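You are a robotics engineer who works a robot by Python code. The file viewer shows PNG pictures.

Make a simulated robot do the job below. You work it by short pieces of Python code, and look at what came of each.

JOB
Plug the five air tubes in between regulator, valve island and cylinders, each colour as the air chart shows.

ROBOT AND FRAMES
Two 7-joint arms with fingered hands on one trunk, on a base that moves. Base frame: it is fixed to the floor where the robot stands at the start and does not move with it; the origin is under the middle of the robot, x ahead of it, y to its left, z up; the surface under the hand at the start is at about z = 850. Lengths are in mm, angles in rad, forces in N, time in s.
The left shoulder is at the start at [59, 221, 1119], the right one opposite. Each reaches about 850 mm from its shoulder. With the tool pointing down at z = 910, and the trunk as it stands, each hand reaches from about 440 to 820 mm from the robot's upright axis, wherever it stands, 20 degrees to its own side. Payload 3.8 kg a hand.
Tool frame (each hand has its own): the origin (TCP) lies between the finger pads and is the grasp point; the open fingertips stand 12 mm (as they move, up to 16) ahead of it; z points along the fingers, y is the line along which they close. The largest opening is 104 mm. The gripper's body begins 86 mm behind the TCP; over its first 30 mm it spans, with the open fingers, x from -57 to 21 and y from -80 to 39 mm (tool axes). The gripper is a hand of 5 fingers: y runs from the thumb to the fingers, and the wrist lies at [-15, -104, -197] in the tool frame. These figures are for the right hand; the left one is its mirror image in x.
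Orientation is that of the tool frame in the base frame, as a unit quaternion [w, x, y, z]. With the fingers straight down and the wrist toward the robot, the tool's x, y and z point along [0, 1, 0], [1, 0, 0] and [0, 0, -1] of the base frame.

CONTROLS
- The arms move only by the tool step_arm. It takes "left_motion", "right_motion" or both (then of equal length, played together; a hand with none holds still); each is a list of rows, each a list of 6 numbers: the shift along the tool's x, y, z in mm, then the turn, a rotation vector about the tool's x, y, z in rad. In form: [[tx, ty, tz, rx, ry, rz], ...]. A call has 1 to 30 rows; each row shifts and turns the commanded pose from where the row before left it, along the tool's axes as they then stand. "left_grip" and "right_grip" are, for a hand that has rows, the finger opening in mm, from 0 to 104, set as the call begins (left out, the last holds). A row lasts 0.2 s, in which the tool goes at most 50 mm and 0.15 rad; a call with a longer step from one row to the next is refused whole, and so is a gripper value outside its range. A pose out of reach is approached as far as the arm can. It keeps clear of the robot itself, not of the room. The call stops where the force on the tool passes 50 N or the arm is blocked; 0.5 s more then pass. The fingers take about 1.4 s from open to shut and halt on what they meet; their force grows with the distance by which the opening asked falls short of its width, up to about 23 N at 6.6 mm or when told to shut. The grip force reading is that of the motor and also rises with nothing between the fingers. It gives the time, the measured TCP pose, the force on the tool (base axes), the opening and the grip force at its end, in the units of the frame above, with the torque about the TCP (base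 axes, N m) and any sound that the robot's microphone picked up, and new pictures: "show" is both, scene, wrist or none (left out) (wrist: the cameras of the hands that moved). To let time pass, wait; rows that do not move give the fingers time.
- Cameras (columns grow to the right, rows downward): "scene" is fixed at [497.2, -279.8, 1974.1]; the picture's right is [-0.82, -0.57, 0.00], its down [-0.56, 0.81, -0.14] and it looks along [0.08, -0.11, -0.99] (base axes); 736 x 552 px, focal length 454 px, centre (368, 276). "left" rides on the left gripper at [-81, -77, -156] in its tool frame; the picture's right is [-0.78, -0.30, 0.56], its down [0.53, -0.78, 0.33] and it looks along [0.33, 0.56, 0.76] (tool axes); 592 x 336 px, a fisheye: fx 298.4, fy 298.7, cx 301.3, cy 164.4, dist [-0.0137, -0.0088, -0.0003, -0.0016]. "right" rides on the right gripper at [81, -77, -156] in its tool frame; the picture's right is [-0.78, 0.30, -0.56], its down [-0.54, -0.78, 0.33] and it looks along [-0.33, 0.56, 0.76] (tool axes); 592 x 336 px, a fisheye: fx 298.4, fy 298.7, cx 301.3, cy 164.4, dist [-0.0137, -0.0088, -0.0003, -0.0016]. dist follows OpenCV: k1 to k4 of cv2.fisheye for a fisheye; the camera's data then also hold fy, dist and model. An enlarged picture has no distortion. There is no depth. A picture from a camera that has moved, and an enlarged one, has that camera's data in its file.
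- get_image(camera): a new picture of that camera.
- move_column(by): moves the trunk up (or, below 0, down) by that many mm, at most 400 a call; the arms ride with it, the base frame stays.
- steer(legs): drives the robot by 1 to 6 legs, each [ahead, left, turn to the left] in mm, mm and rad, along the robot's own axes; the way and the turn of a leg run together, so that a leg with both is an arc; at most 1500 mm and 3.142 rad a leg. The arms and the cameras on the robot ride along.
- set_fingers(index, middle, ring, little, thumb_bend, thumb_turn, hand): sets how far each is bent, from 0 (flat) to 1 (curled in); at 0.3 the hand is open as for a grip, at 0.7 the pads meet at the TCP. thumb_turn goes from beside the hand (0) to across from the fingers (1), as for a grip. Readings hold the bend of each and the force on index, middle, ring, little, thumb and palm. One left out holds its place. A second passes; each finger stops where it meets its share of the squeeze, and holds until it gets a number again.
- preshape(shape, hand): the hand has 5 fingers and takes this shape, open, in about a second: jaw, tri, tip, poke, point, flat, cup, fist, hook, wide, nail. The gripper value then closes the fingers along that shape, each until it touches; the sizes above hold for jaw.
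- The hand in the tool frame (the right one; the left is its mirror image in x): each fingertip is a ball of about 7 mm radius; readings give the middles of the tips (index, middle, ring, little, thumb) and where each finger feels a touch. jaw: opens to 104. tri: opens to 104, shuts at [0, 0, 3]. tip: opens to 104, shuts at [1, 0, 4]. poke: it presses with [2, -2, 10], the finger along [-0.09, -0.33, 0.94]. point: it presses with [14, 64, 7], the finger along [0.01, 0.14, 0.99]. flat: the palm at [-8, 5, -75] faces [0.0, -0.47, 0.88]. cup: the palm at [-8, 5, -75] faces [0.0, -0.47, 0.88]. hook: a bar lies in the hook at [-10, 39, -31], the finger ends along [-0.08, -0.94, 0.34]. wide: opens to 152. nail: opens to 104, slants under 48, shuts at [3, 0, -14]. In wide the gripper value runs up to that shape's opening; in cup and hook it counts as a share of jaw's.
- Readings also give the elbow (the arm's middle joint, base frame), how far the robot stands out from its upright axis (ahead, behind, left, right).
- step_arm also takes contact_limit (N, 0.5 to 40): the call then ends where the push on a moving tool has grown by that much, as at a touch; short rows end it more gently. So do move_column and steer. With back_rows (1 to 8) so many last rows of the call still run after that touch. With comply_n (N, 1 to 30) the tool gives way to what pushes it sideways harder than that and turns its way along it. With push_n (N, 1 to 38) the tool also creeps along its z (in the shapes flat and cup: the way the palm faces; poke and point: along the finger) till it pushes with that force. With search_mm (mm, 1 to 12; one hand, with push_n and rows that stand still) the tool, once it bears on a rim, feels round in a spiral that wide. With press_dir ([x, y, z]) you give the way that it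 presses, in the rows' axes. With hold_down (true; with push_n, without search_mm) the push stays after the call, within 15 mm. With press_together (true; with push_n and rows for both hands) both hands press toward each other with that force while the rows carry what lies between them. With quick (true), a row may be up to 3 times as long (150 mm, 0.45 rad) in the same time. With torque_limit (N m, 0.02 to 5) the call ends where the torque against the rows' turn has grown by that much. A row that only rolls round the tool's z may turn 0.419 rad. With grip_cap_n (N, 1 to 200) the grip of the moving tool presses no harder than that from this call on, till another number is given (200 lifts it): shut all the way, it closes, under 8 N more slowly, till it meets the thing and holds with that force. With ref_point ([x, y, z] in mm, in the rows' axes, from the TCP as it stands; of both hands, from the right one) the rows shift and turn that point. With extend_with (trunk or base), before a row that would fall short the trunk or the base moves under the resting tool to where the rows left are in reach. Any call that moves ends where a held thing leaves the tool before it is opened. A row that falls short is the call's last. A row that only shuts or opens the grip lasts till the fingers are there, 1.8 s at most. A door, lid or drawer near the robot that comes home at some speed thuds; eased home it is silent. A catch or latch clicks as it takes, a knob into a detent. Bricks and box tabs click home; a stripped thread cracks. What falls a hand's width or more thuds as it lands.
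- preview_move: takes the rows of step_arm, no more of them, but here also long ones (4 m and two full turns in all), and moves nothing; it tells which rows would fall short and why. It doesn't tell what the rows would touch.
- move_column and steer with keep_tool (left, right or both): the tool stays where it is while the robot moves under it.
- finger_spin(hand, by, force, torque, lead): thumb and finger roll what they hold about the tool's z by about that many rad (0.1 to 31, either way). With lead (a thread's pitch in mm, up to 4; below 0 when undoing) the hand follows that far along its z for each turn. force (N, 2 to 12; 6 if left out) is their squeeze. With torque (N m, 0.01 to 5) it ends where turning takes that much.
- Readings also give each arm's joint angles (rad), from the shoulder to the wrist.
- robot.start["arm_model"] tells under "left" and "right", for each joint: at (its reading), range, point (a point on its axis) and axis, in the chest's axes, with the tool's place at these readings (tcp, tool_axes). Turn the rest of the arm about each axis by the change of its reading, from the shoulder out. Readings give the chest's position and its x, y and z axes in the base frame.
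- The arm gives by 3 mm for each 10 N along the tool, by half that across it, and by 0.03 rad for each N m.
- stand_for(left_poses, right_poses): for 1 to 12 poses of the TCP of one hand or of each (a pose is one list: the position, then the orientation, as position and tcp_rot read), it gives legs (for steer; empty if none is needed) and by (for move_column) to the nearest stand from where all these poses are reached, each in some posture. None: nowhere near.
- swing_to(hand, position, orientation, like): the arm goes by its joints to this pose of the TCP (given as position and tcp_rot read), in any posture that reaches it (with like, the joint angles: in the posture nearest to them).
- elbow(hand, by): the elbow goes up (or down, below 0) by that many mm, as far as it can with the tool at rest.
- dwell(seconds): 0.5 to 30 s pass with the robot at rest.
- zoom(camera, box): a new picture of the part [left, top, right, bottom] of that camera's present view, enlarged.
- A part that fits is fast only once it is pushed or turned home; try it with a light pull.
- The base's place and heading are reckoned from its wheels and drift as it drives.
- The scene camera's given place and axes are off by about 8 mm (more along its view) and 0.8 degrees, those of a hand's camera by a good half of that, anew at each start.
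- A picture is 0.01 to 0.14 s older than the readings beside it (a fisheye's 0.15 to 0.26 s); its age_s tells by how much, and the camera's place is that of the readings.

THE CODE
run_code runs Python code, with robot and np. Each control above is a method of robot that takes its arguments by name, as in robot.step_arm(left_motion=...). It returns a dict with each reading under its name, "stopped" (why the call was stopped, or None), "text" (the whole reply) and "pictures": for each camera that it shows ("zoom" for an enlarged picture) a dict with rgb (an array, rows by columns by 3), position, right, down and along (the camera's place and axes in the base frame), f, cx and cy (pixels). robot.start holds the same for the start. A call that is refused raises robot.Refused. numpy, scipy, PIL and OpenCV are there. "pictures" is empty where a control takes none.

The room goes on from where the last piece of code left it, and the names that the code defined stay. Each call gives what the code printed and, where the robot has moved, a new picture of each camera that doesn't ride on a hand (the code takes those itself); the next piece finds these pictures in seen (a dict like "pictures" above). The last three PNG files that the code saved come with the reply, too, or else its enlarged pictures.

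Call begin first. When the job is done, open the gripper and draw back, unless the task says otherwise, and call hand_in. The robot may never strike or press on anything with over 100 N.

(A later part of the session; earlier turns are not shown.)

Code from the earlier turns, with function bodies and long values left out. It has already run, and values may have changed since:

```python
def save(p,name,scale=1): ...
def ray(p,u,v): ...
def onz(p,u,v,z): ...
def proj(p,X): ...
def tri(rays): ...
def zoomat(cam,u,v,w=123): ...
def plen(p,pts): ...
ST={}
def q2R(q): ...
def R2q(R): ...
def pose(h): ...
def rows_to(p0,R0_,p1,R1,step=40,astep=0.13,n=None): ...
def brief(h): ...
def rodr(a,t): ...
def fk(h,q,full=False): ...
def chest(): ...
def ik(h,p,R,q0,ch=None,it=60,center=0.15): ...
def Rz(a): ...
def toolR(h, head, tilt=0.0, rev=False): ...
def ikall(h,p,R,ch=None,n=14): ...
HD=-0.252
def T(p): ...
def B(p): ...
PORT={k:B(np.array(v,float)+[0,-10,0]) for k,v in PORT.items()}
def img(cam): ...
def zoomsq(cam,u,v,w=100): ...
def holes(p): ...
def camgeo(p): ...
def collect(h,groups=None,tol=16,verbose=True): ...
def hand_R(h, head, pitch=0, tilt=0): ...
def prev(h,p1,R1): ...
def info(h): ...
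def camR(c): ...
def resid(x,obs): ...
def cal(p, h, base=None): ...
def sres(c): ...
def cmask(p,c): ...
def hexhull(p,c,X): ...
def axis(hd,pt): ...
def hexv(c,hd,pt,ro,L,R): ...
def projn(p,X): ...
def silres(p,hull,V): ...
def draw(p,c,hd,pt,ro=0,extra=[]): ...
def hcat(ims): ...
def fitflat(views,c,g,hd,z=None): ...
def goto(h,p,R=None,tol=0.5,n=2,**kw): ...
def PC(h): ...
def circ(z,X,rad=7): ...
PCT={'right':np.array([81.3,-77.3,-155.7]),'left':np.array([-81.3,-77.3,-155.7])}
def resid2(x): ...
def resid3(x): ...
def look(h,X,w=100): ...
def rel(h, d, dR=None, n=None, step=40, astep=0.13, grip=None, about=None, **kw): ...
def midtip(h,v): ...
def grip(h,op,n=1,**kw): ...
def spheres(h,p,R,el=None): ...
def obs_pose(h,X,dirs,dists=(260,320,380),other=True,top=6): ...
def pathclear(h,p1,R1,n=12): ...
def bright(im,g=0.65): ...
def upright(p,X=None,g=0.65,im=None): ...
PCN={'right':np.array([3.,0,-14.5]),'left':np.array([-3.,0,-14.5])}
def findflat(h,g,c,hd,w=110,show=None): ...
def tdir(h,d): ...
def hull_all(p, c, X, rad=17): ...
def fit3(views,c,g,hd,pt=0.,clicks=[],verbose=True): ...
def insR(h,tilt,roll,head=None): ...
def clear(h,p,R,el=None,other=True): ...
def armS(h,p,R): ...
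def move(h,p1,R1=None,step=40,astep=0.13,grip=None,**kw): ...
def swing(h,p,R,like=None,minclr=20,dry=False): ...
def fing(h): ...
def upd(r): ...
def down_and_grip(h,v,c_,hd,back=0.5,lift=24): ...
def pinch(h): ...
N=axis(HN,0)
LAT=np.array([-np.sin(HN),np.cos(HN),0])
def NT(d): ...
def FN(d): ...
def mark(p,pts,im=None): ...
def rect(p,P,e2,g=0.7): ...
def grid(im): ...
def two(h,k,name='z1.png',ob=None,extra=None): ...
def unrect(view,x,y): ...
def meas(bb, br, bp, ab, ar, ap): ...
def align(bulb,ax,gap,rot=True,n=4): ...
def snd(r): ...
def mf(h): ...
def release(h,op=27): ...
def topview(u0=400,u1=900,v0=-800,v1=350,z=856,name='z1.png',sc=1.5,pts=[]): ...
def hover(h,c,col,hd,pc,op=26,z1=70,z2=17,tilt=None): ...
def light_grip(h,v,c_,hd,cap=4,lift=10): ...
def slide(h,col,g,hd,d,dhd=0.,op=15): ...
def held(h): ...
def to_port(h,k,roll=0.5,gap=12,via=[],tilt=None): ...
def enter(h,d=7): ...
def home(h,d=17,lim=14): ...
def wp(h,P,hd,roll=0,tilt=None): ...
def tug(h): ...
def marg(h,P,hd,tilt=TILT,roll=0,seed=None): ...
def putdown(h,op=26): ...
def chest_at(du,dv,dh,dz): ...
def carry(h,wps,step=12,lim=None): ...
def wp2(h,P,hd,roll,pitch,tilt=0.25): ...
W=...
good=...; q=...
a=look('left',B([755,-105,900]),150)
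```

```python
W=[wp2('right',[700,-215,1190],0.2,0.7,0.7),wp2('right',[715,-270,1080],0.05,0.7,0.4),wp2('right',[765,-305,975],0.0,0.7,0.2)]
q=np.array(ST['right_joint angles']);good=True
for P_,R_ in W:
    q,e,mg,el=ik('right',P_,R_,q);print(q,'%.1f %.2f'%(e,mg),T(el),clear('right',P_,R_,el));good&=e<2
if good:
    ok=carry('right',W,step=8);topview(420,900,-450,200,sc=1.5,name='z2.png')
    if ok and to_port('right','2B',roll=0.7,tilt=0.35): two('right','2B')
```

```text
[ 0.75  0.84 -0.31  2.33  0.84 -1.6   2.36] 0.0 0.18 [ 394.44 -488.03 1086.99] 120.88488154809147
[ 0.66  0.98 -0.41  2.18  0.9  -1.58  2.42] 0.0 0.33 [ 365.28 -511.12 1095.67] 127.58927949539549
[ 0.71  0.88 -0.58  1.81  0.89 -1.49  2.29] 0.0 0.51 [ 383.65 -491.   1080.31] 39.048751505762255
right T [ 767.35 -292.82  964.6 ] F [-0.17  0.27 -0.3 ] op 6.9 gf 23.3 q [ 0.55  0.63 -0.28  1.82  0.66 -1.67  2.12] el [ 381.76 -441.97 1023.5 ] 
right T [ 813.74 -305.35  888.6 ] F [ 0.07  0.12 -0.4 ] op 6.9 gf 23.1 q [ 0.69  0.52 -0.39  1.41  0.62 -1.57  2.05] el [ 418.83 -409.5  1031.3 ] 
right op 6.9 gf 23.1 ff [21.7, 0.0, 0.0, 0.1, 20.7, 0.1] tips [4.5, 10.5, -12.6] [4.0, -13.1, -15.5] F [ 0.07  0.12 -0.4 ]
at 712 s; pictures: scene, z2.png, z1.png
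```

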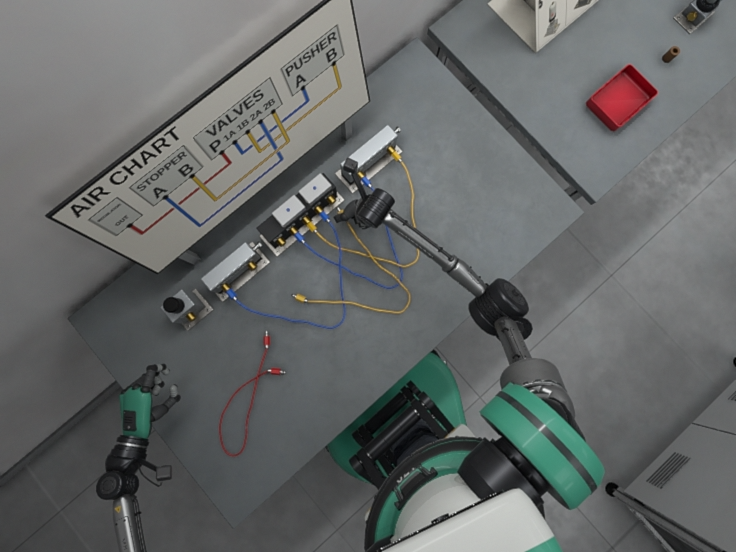

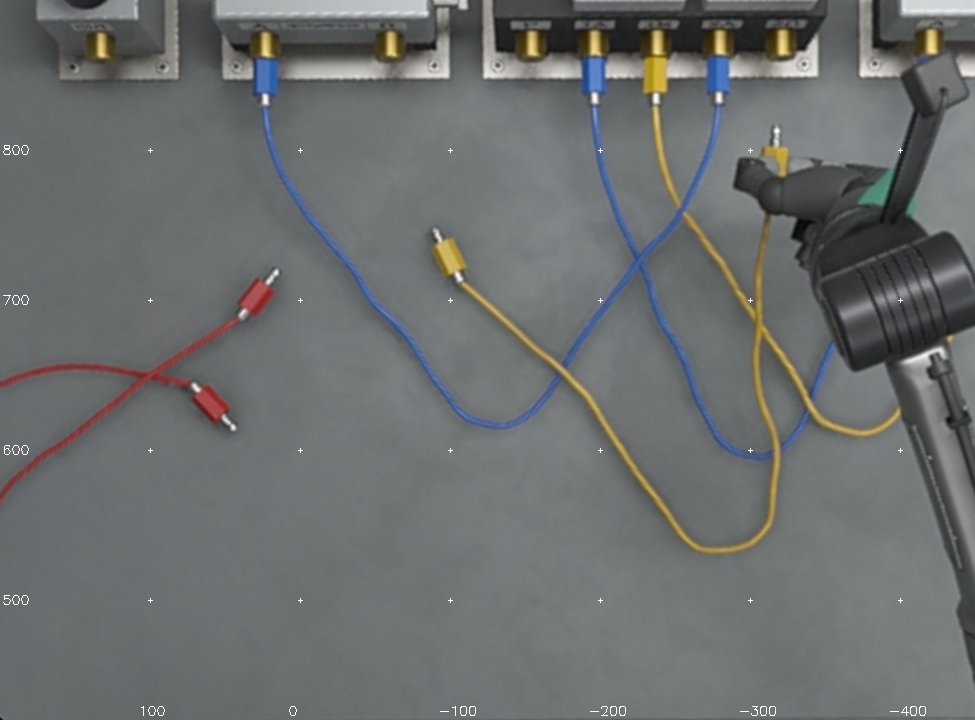

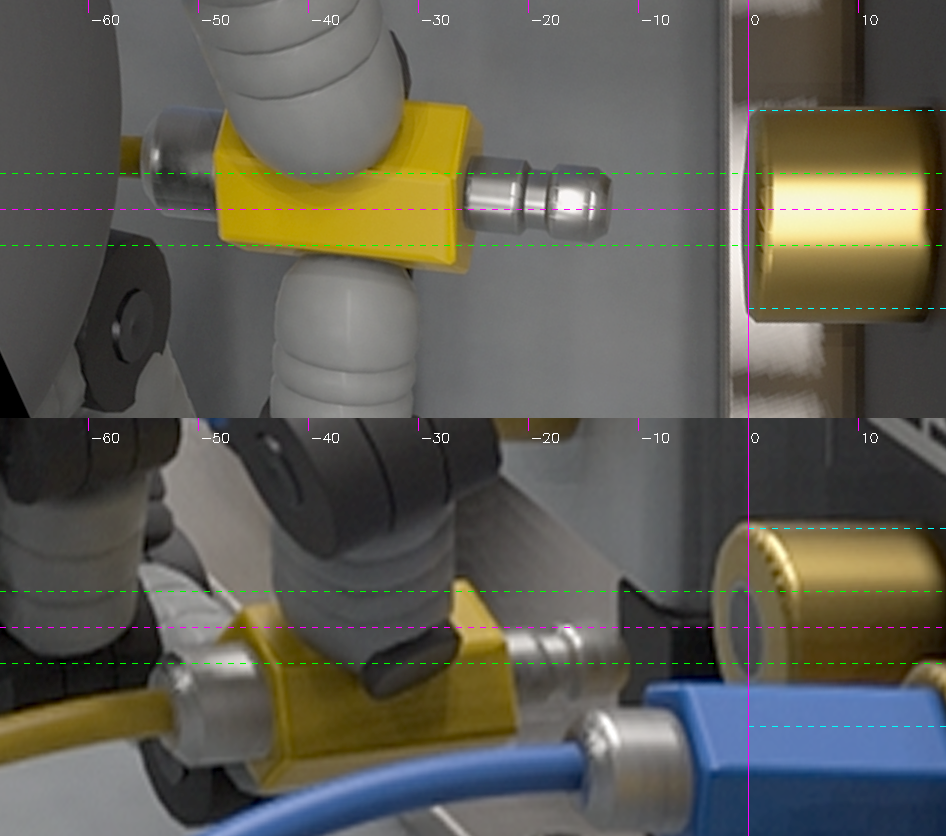

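```python
bulb,ax=meas((578,202),(175,162),(752,215),(590,660),(215,707),(748,626))
align(bulb,ax,5,n=5);info('right');two('right','2B')
```

```text
bulb [-15.5    1.98  -2.44] miss 0.39 axis [ 98.95 -11.99   8.02]
right T [ 819.49 -309.65  893.3 ] F [-0.    0.41 -0.4 ] op 6.8 gf 22.9 q [ 0.8   0.5  -0.42  1.26  0.67 -1.62  1.88] el [ 437.3  -403.41 1047.9 ]
at 714 s; pictures: scene, z1.png
```

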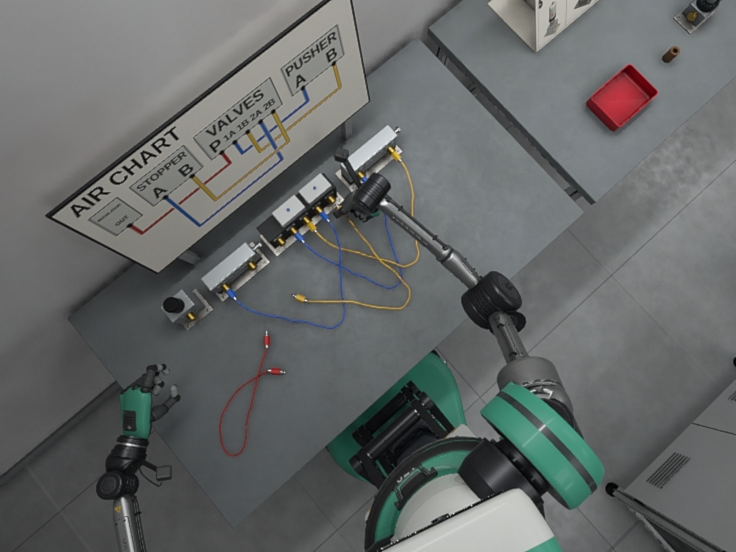

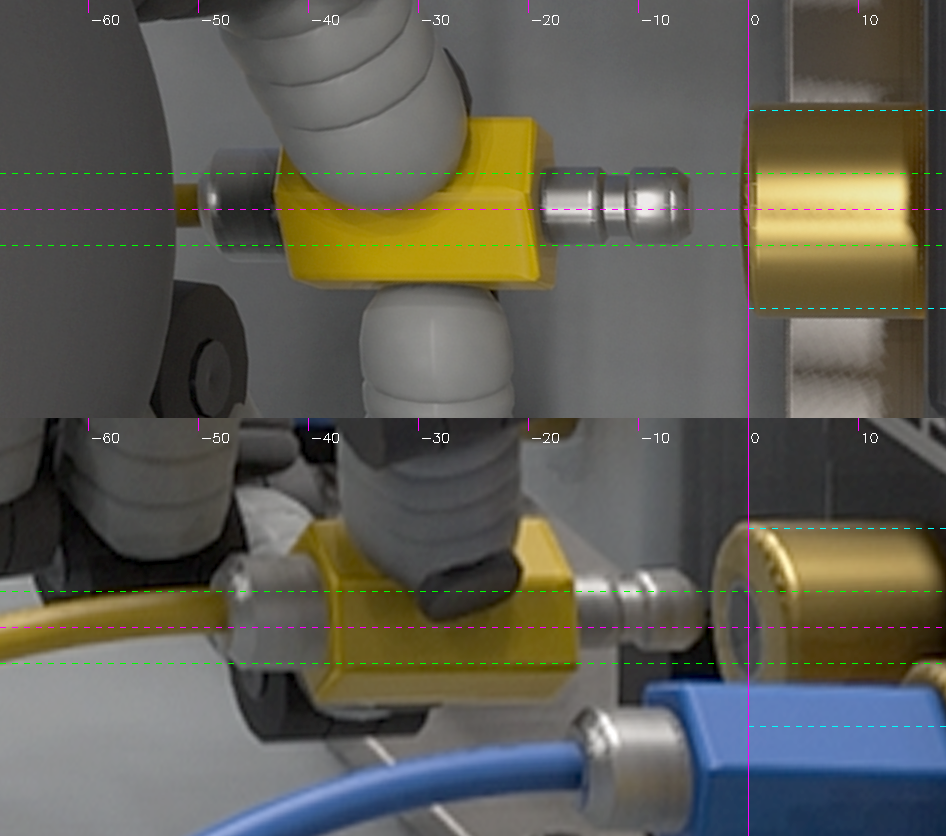

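```python
rel('right',FN([3,-0.1,-1.5]),n=2);upd(robot.dwell(seconds=0.7));two('right','2B')
```

```text
at 715 s; pictures: scene, z1.png
```

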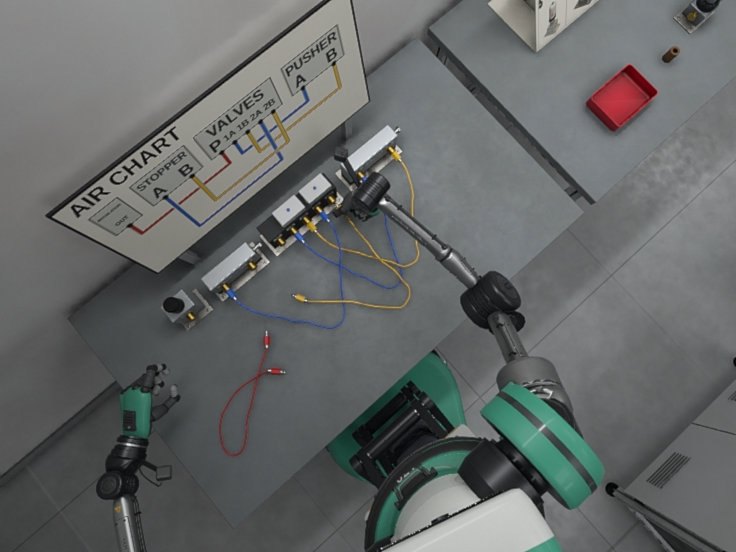

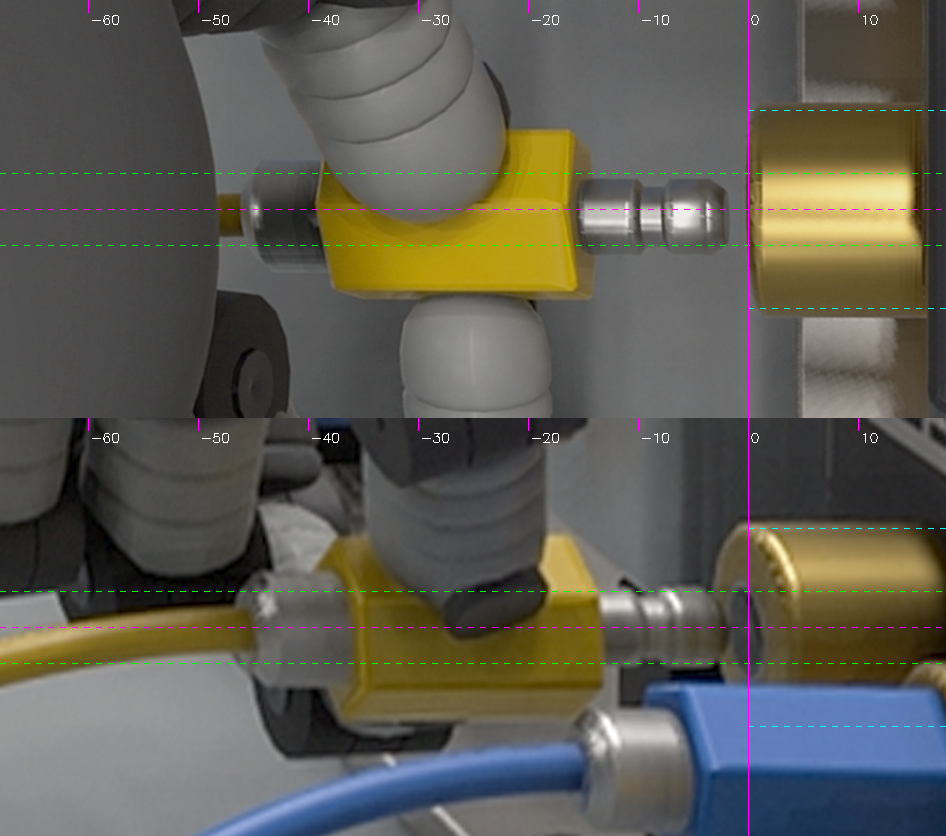

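```python
import inspect
rel('right',FN([0.5,0.4,0]),n=1)
f=enter('right',5.5)
print(f)
two('right','2B','z1.png')
```

```text
force [-2.72 -0.3   0.14] pos [-21.2   -5.58   2.76]
[-2.72 -0.3   0.14]
at 718 s; pictures: scene, z1.png
```

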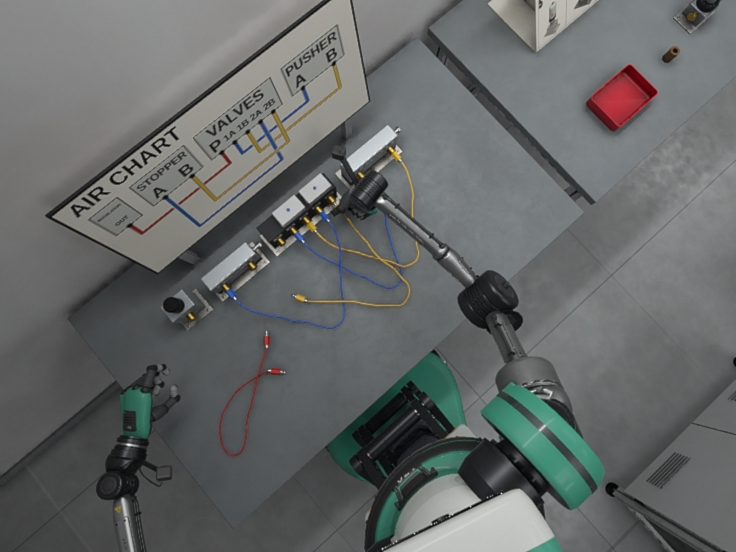

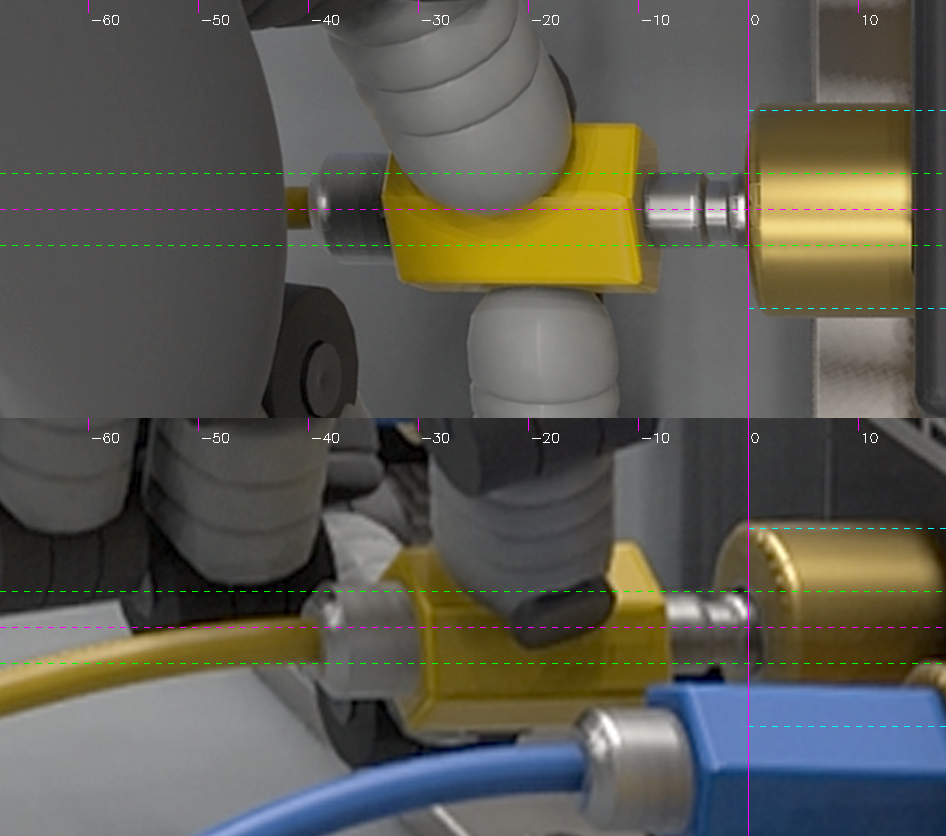

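```python
home('right',lim=17)
two('right','2B','z2.png')
```

```text
SOUND ['heard: snap']
force [-15.56  -2.04   0.29] pos [-8.26 -5.01  1.44]
right op 8.0 gf 23.3 ff [25.5, 0.0, 0.0, 0.0, 23.1, 0.0] tips [4.6, 9.8, -13.5] [1.5, -13.0, -14.9] F [-14.95  -1.68   0.  ]
at 723 s; pictures: scene, z2.png
```

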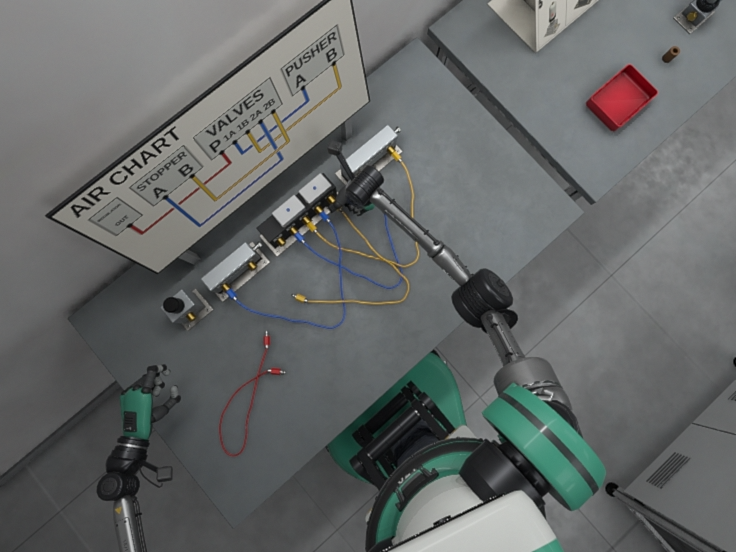

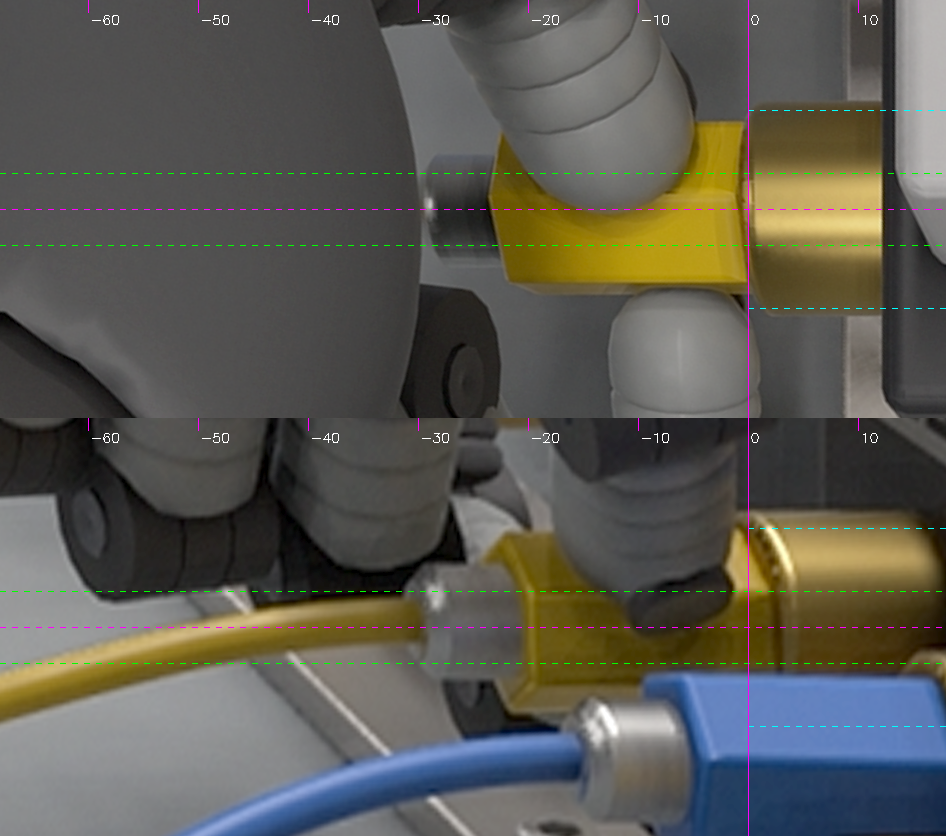

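```python
tug('right')
two('right','2B','z2.png')
```

```text
force [-15.4   -2.39   0.72] pos [-8.16 -4.98  1.44]
force [-5.63 -1.98  0.48] pos [-8.37 -5.03  1.54]
force [-0.92 -2.73  0.11] pos [-8.03 -4.33  3.34]
force [ 0.82 -2.24  0.96] pos [-10.38  -4.28   3.76]
force [ 1.7  -2.23  0.85] pos [-11.35  -4.12   2.56]
force [ 3.74 -2.57  0.95] pos [-11.67  -4.09   2.56]
at 731 s; pictures: scene, z2.png
```

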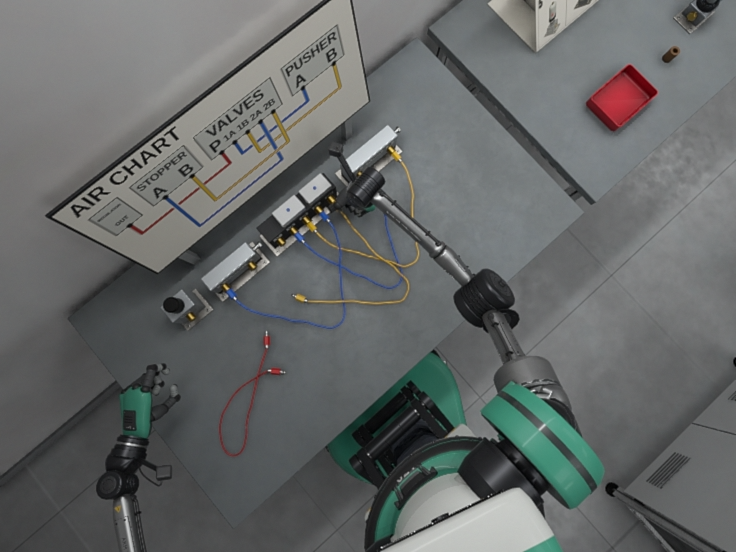

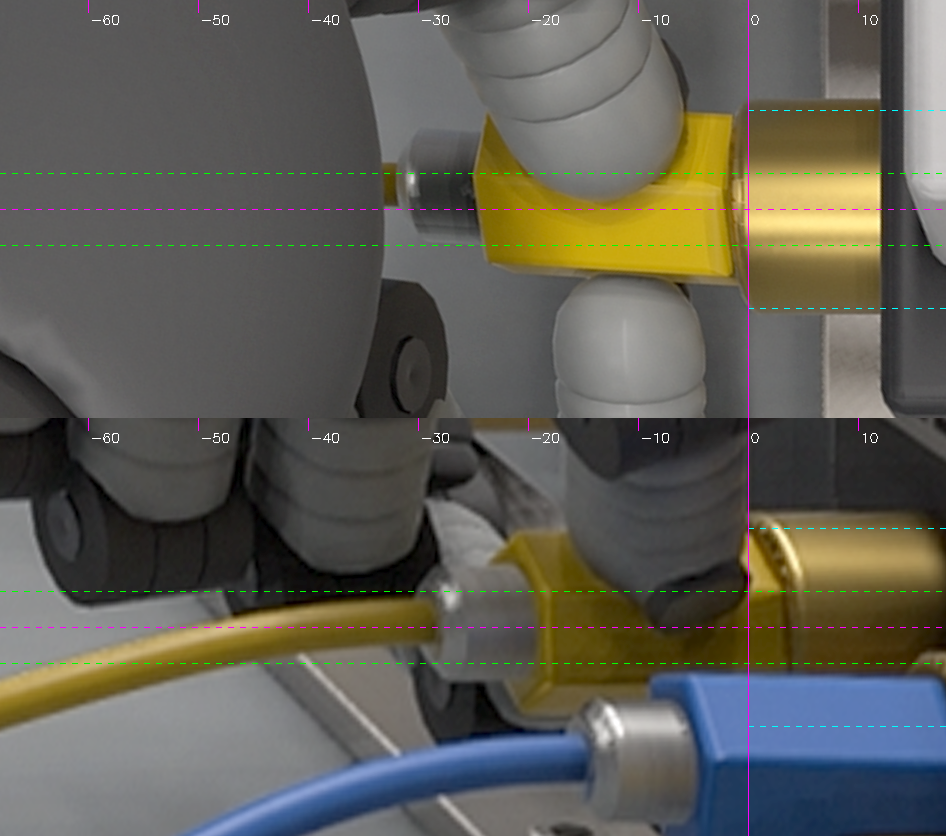

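```python
release('right')
p,R=pose('right'); print(T(p))
move('right',B([700,-560,1030]),hand_R('right',-0.2,0.1))
_=topview(420,920,-600,320,sc=1.1,name='t1.png')
```

```text
right op 27.4 gf 0.0 ff [0.0, 0.0, 0.1, 0.1, 0.0, 0.0] tips [2.5, 21.4, -14.1] [1.6, -21.6, -15.1] F [-0.44  0.09  0.6 ]
right T [ 798.3  -338.85  940.7 ] F [ 0.42 -0.41 -0.4 ] op 27.3 gf 0.1 q [ 0.78  0.6  -0.36  1.41  0.75 -1.74  1.89] el [ 426.45 -429.85 1055.  ] 
[ 798.3  -338.85  940.7 ]
at 739 s; pictures: scene, t1.png
```

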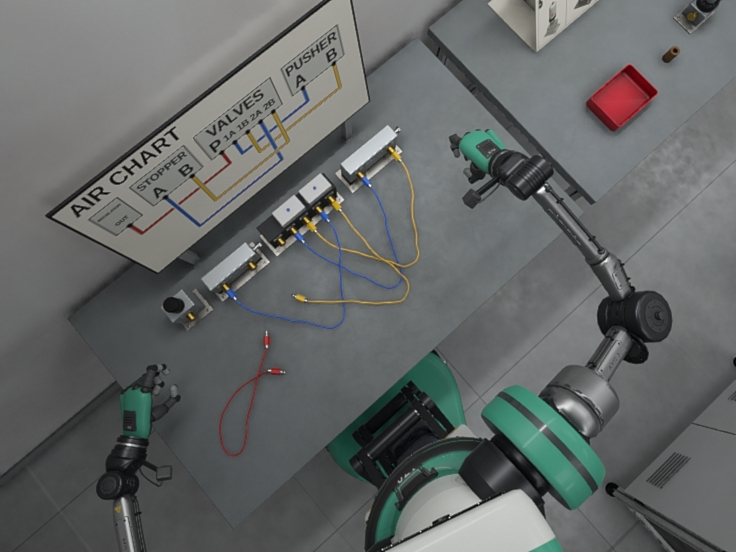

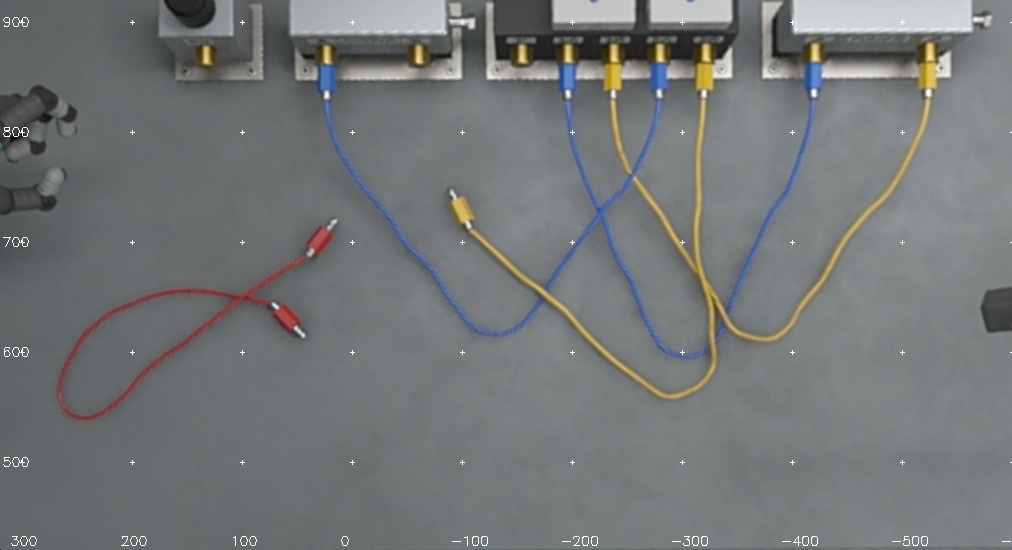

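```python
c,hd,res,v=findflat('scene',B([728,-98,857]),'y',HD+0.47,70)
print(T(c),hd-HD,res)
print(fing('right'))
```

```text
scene plug [727.09 -98.89 857.  ] hd 0.456 roll -0.20 res 0.17
[727.09 -98.89 857.  ] 0.4558253853317015 0.16685493923220115
right op 27.3 gf 0.2 ff [0.1, 0.1, 0.0, 0.0, 0.1, 0.0] tips [2.5, 21.4, -14.1] [1.7, -20.8, -14.9] F [-0.78  0.21 -0.2 ]
None
at 739 s; pictures: 1137_zoom.png
```

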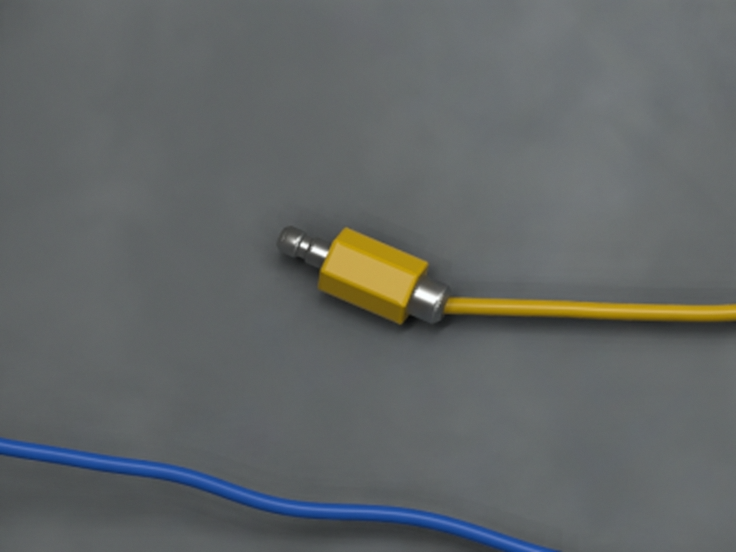

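```python
h='right'
R=toolR(h,hd,0.25)
move(h,B([700,-200,1010]),R)
c_,h_,res,v=hover(h,c,'y',hd,PCN[h],op=25,tilt=0.25,z2=30)
a=look('left',B([712,-70,870]),170)
b=look('right',c_,140)
save(hcat([upright(a),b['rgb']]),'h1.png')
```

```text
SHORT by 4.8 mm 0.01 rad chest axes: [[0.9687, -0.2387, -0.0681], [0.2392, 0.971, 0.0003], [0.066, -0.0166, 0.9977]]
right T [728.92 -98.67 870.8 ] F [-0.66  0.14 -0.1 ] op 25.0 gf 0.1 q [ 1.25  0.32 -1.59  1.57  0.61 -1.77  2.47] el [ 506.99 -336.   1115.3 ] 
right plug [ 729.69 -100.77  857.  ] hd 0.531 roll 0.26 res 0.89
mid-plug [-3.67  0.79 28.07] dhd 0.076
at 744 s; pictures: scene, h1.png
```

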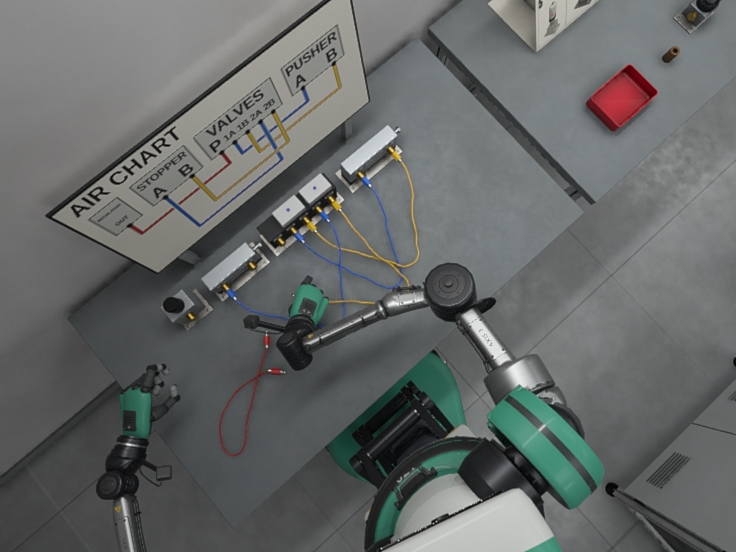

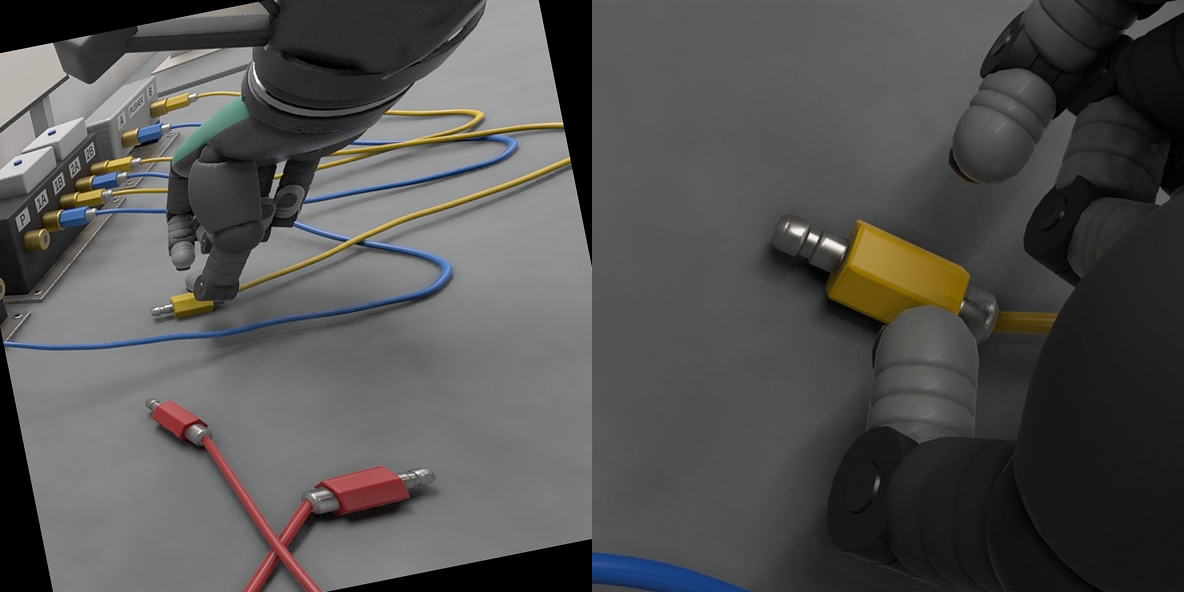

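```python
a=look('left',B([722,-85,865]),80)
b=look('right',c_+LAT*25,190)
save(hcat([upright(a),b['rgb']]),'h1.png')
print(ST.get('right_q'), marg.__doc__)
```

```text
None None
at 744 s; pictures: h1.png
```

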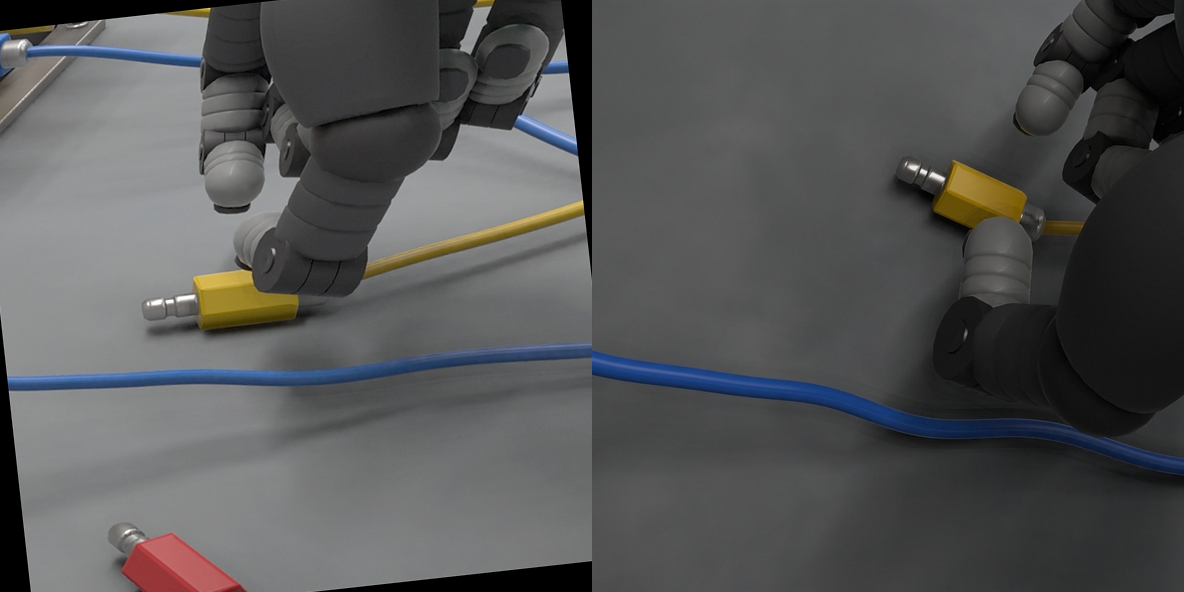

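```python
rel(h,[0,0,-12],n=3);upd(robot.dwell(seconds=0.5));info(h)
c_,h_,res,v=findflat(h,c,'y',hd);print('mid-plug',T(midtip(h,v)-c_),'dhd %.3f'%(h_-hd))
a=look('left',B([722,-85,865]),80)
save(hcat([upright(a),v['ov']]),'h1.png')
```

```text
right T [ 728.35 -100.05  859.9 ] F [ 0.75 -0.12 -0.4 ] op 25.0 gf 0.0 q [ 1.24  0.31 -1.6   1.55  0.59 -1.75  2.47] el [ 507.22 -333.67 1111.  ] 
right plug [ 728.89 -100.79  857.  ] hd 0.463 roll 0.18 res 0.40
mid-plug [-2.87  0.07 16.82] dhd 0.007
at 746 s; pictures: scene, h1.png
```

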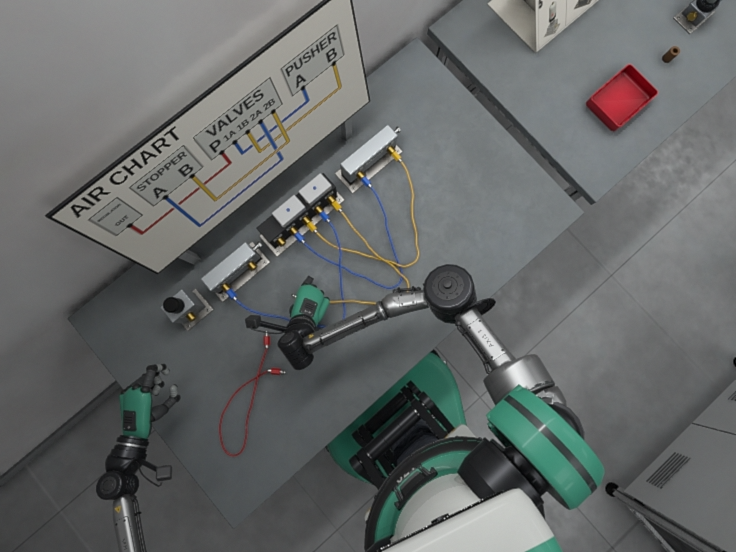

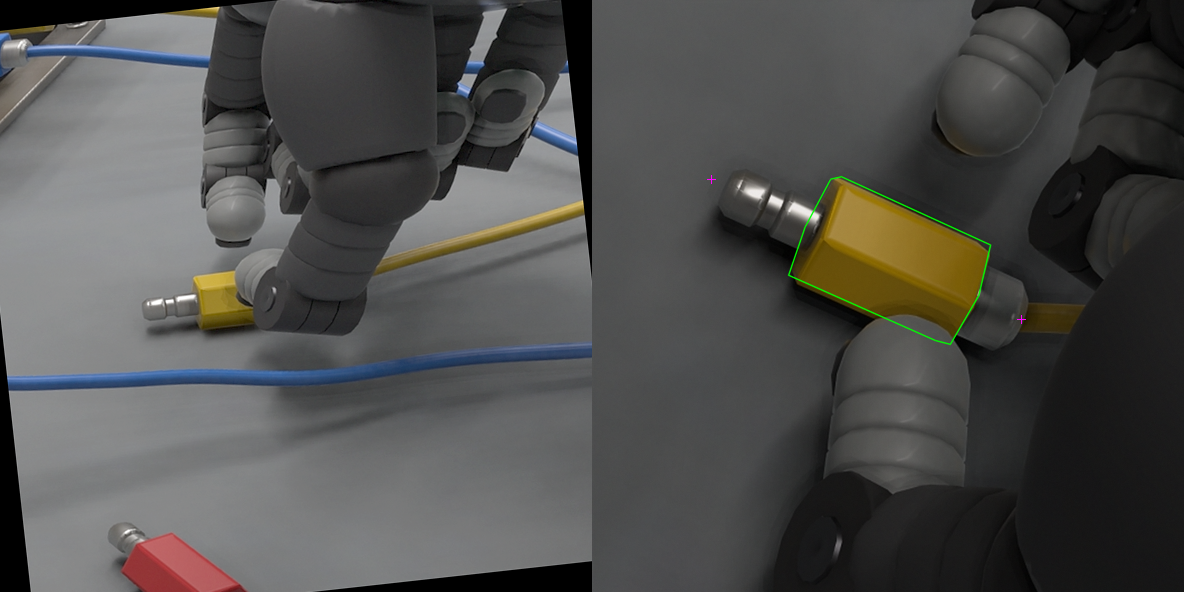

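```python
b0=down_and_grip(h,v,c_,h_,back=2)
info(h)
a=look('left',B([722,-85,880]),110)
b=look('right',c_+[0,0,24],110)
save(hcat([upright(a),b0['rgb'],b['rgb']]),'h1.png')
```

```text
STOPPED stopped in row 10 (right hand): the force on the tool changed by as much as was asked; the commanded pose now lies on the row's line, as far along as the tool got
right op 25.1 gf 0.1 ff [0.1, 0.1, 0.1, 0.1, 1.5, 0.0] tips [2.2, 19.9, -13.3] [1.4, -20.4, -15.6] F [ 0.46 -0.19  1.8 ]
 touch [None, None, None, None, [-2.2, -23.3, -8.2]] z 843.4
right op 11.2 gf 5.1 ff [6.2, 0.1, 0.1, 0.0, 6.4, 0.1] tips [4.4, 11.7, -13.3] [3.6, -15.4, -14.8] F [-0.97  0.16  2.7 ]
right op 9.0 gf 10.4 ff [8.8, 0.0, 0.1, 0.0, 9.3, 0.0] tips [3.0, 10.9, -13.9] [3.2, -13.7, -15.4] F [ 0.   -0.41  0.2 ]
 touch [[2.5, 5.6, -14.3], None, None, None, [3.3, -8.0, -14.3]]
right T [ 730.25 -101.42  864.3 ] F [ 0.   -0.41  0.2 ] op 9.0 gf 10.4 q [ 1.25  0.32 -1.6   1.55  0.6  -1.75  2.47] el [ 506.78 -337.19 1114.9 ]
at 755 s; pictures: scene, h1.png
```

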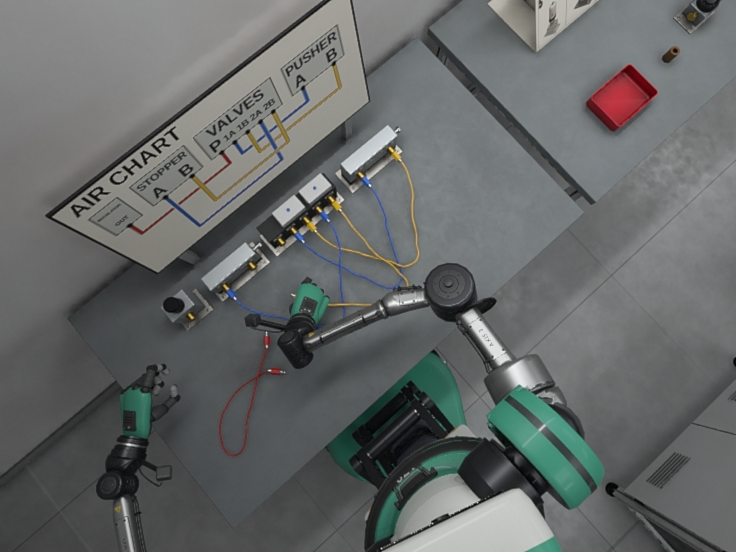

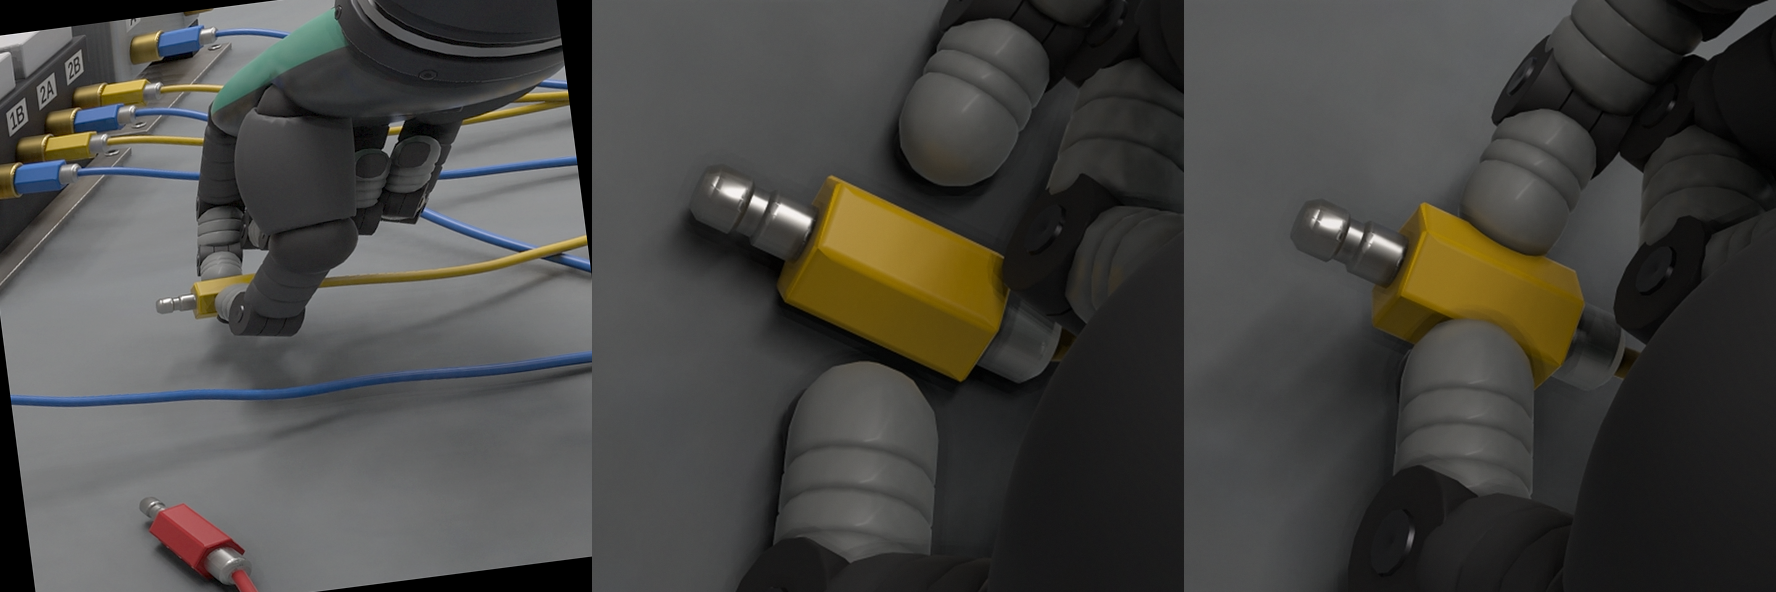

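```python
grip(h,0,n=5,grip_cap_n=200);upd(robot.dwell(seconds=1));fing(h)
for roll in (0.4,0.5,0.6,0.7):
    for tilt in (0.3,0.35):
        R=insR(h,tilt,roll);p=PORT['SB']+N*0-R@PCN[h]
        print(roll,tilt,prev(h,p-N*20,R)['text'][:100])
```

```text
right op 7.8 gf 10.3 ff [9.2, 0.0, 0.0, 0.0, 9.8, 0.0] tips [2.8, 9.9, -12.8] [3.2, -13.7, -15.4] F [-0.22  0.87 -0.1 ]
0.4 0.3 every row is in reach
right fingertips at the last pose, as now bent (base frame): [[784.0, -277.0, 
0.4 0.35 every row is in reach
right fingertips at the last pose, as now bent (base frame): [[784.0, -277.0, 
0.5 0.3 every row is in reach
right fingertips at the last pose, as now bent (base frame): [[784.0, -277.0, 
0.5 0.35 every row is in reach
right fingertips at the last pose, as now bent (base frame): [[784.0, -277.0, 
0.6 0.3 every row is in reach
right fingertips at the last pose, as now bent (base frame): [[784.0, -276.0, 
0.6 0.35 every row is in reach
right fingertips at the last pose, as now bent (base frame): [[784.0, -276.0, 
0.7 0.3 every row is in reach
right fingertips at the last pose, as now bent (base frame): [[784.0, -275.0, 
0.7 0.35 every row is in reach
right fingertips at the last pose, as now bent (base frame): [[784.0, -275.0,
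at 757 s; pictures: scene
```

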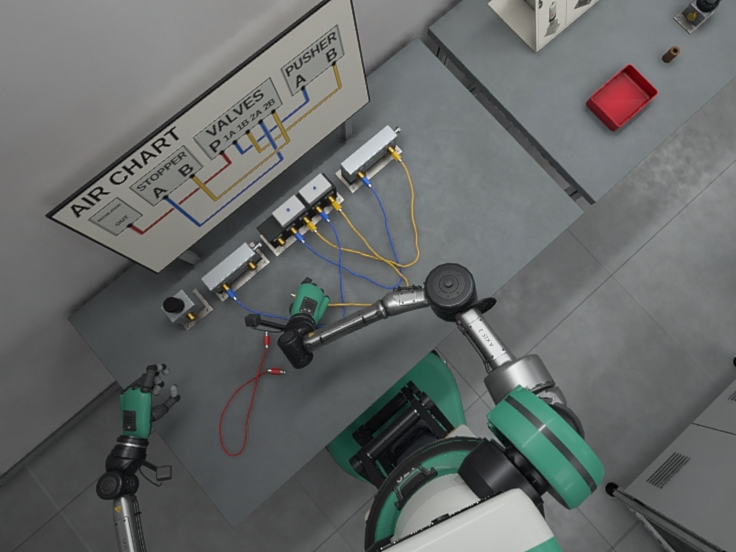

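```python
X=pinch('right') if callable(pinch) else None
print(X, ST.get('right_touch'))
a=look('left',B([729,-100,878]),60)
b=look('right',c_+[0,0,24],110)
save(hcat([upright(a),b['rgb']]),'h1.png')
```

```text
[ 681.21 -280.47  879.09] [[2.9, 6.0, -14.4], None, None, None, [2.6, -8.2, -12.2]]
at 757 s; pictures: h1.png
```

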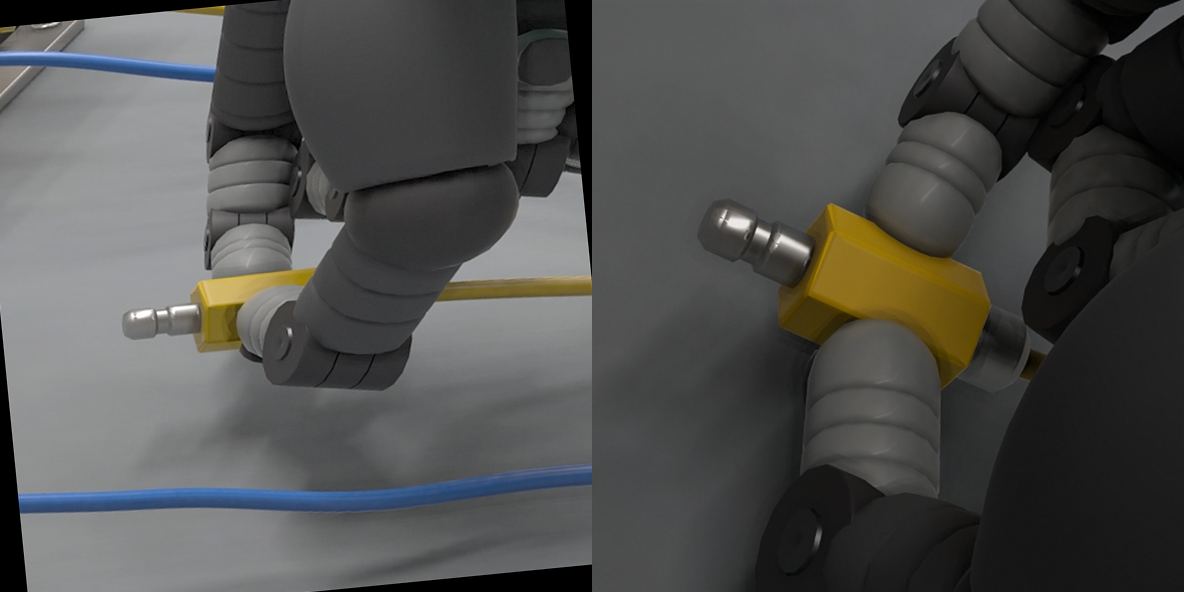

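```python
grip(h,3.5,n=4,grip_cap_n=200);upd(robot.dwell(seconds=0.5));fing(h)
grip(h,0,n=5,grip_cap_n=200);upd(robot.dwell(seconds=1));fing(h)
print(ST.get('right_touch'))
a=look('left',B([729,-100,878]),60)
b=look('right',c_+[0,0,24],110)
save(hcat([upright(a),b['rgb']]),'h1.png')
```

```text
right op 7.9 gf 7.0 ff [7.0, 0.0, 0.0, 0.0, 7.3, 0.0] tips [2.9, 10.9, -13.1] [3.2, -13.7, -15.4] F [-0.34 -0.29 -0.6 ]
right op 8.2 gf 10.1 ff [9.2, 0.1, 0.0, 0.0, 9.4, 0.1] tips [2.8, 9.8, -12.9] [3.2, -13.7, -15.4] F [-0.17  0.27 -0.1 ]
[[2.9, 5.6, -13.6], None, None, None, [4.4, -8.8, -13.9]]
at 760 s; pictures: scene, h1.png
```

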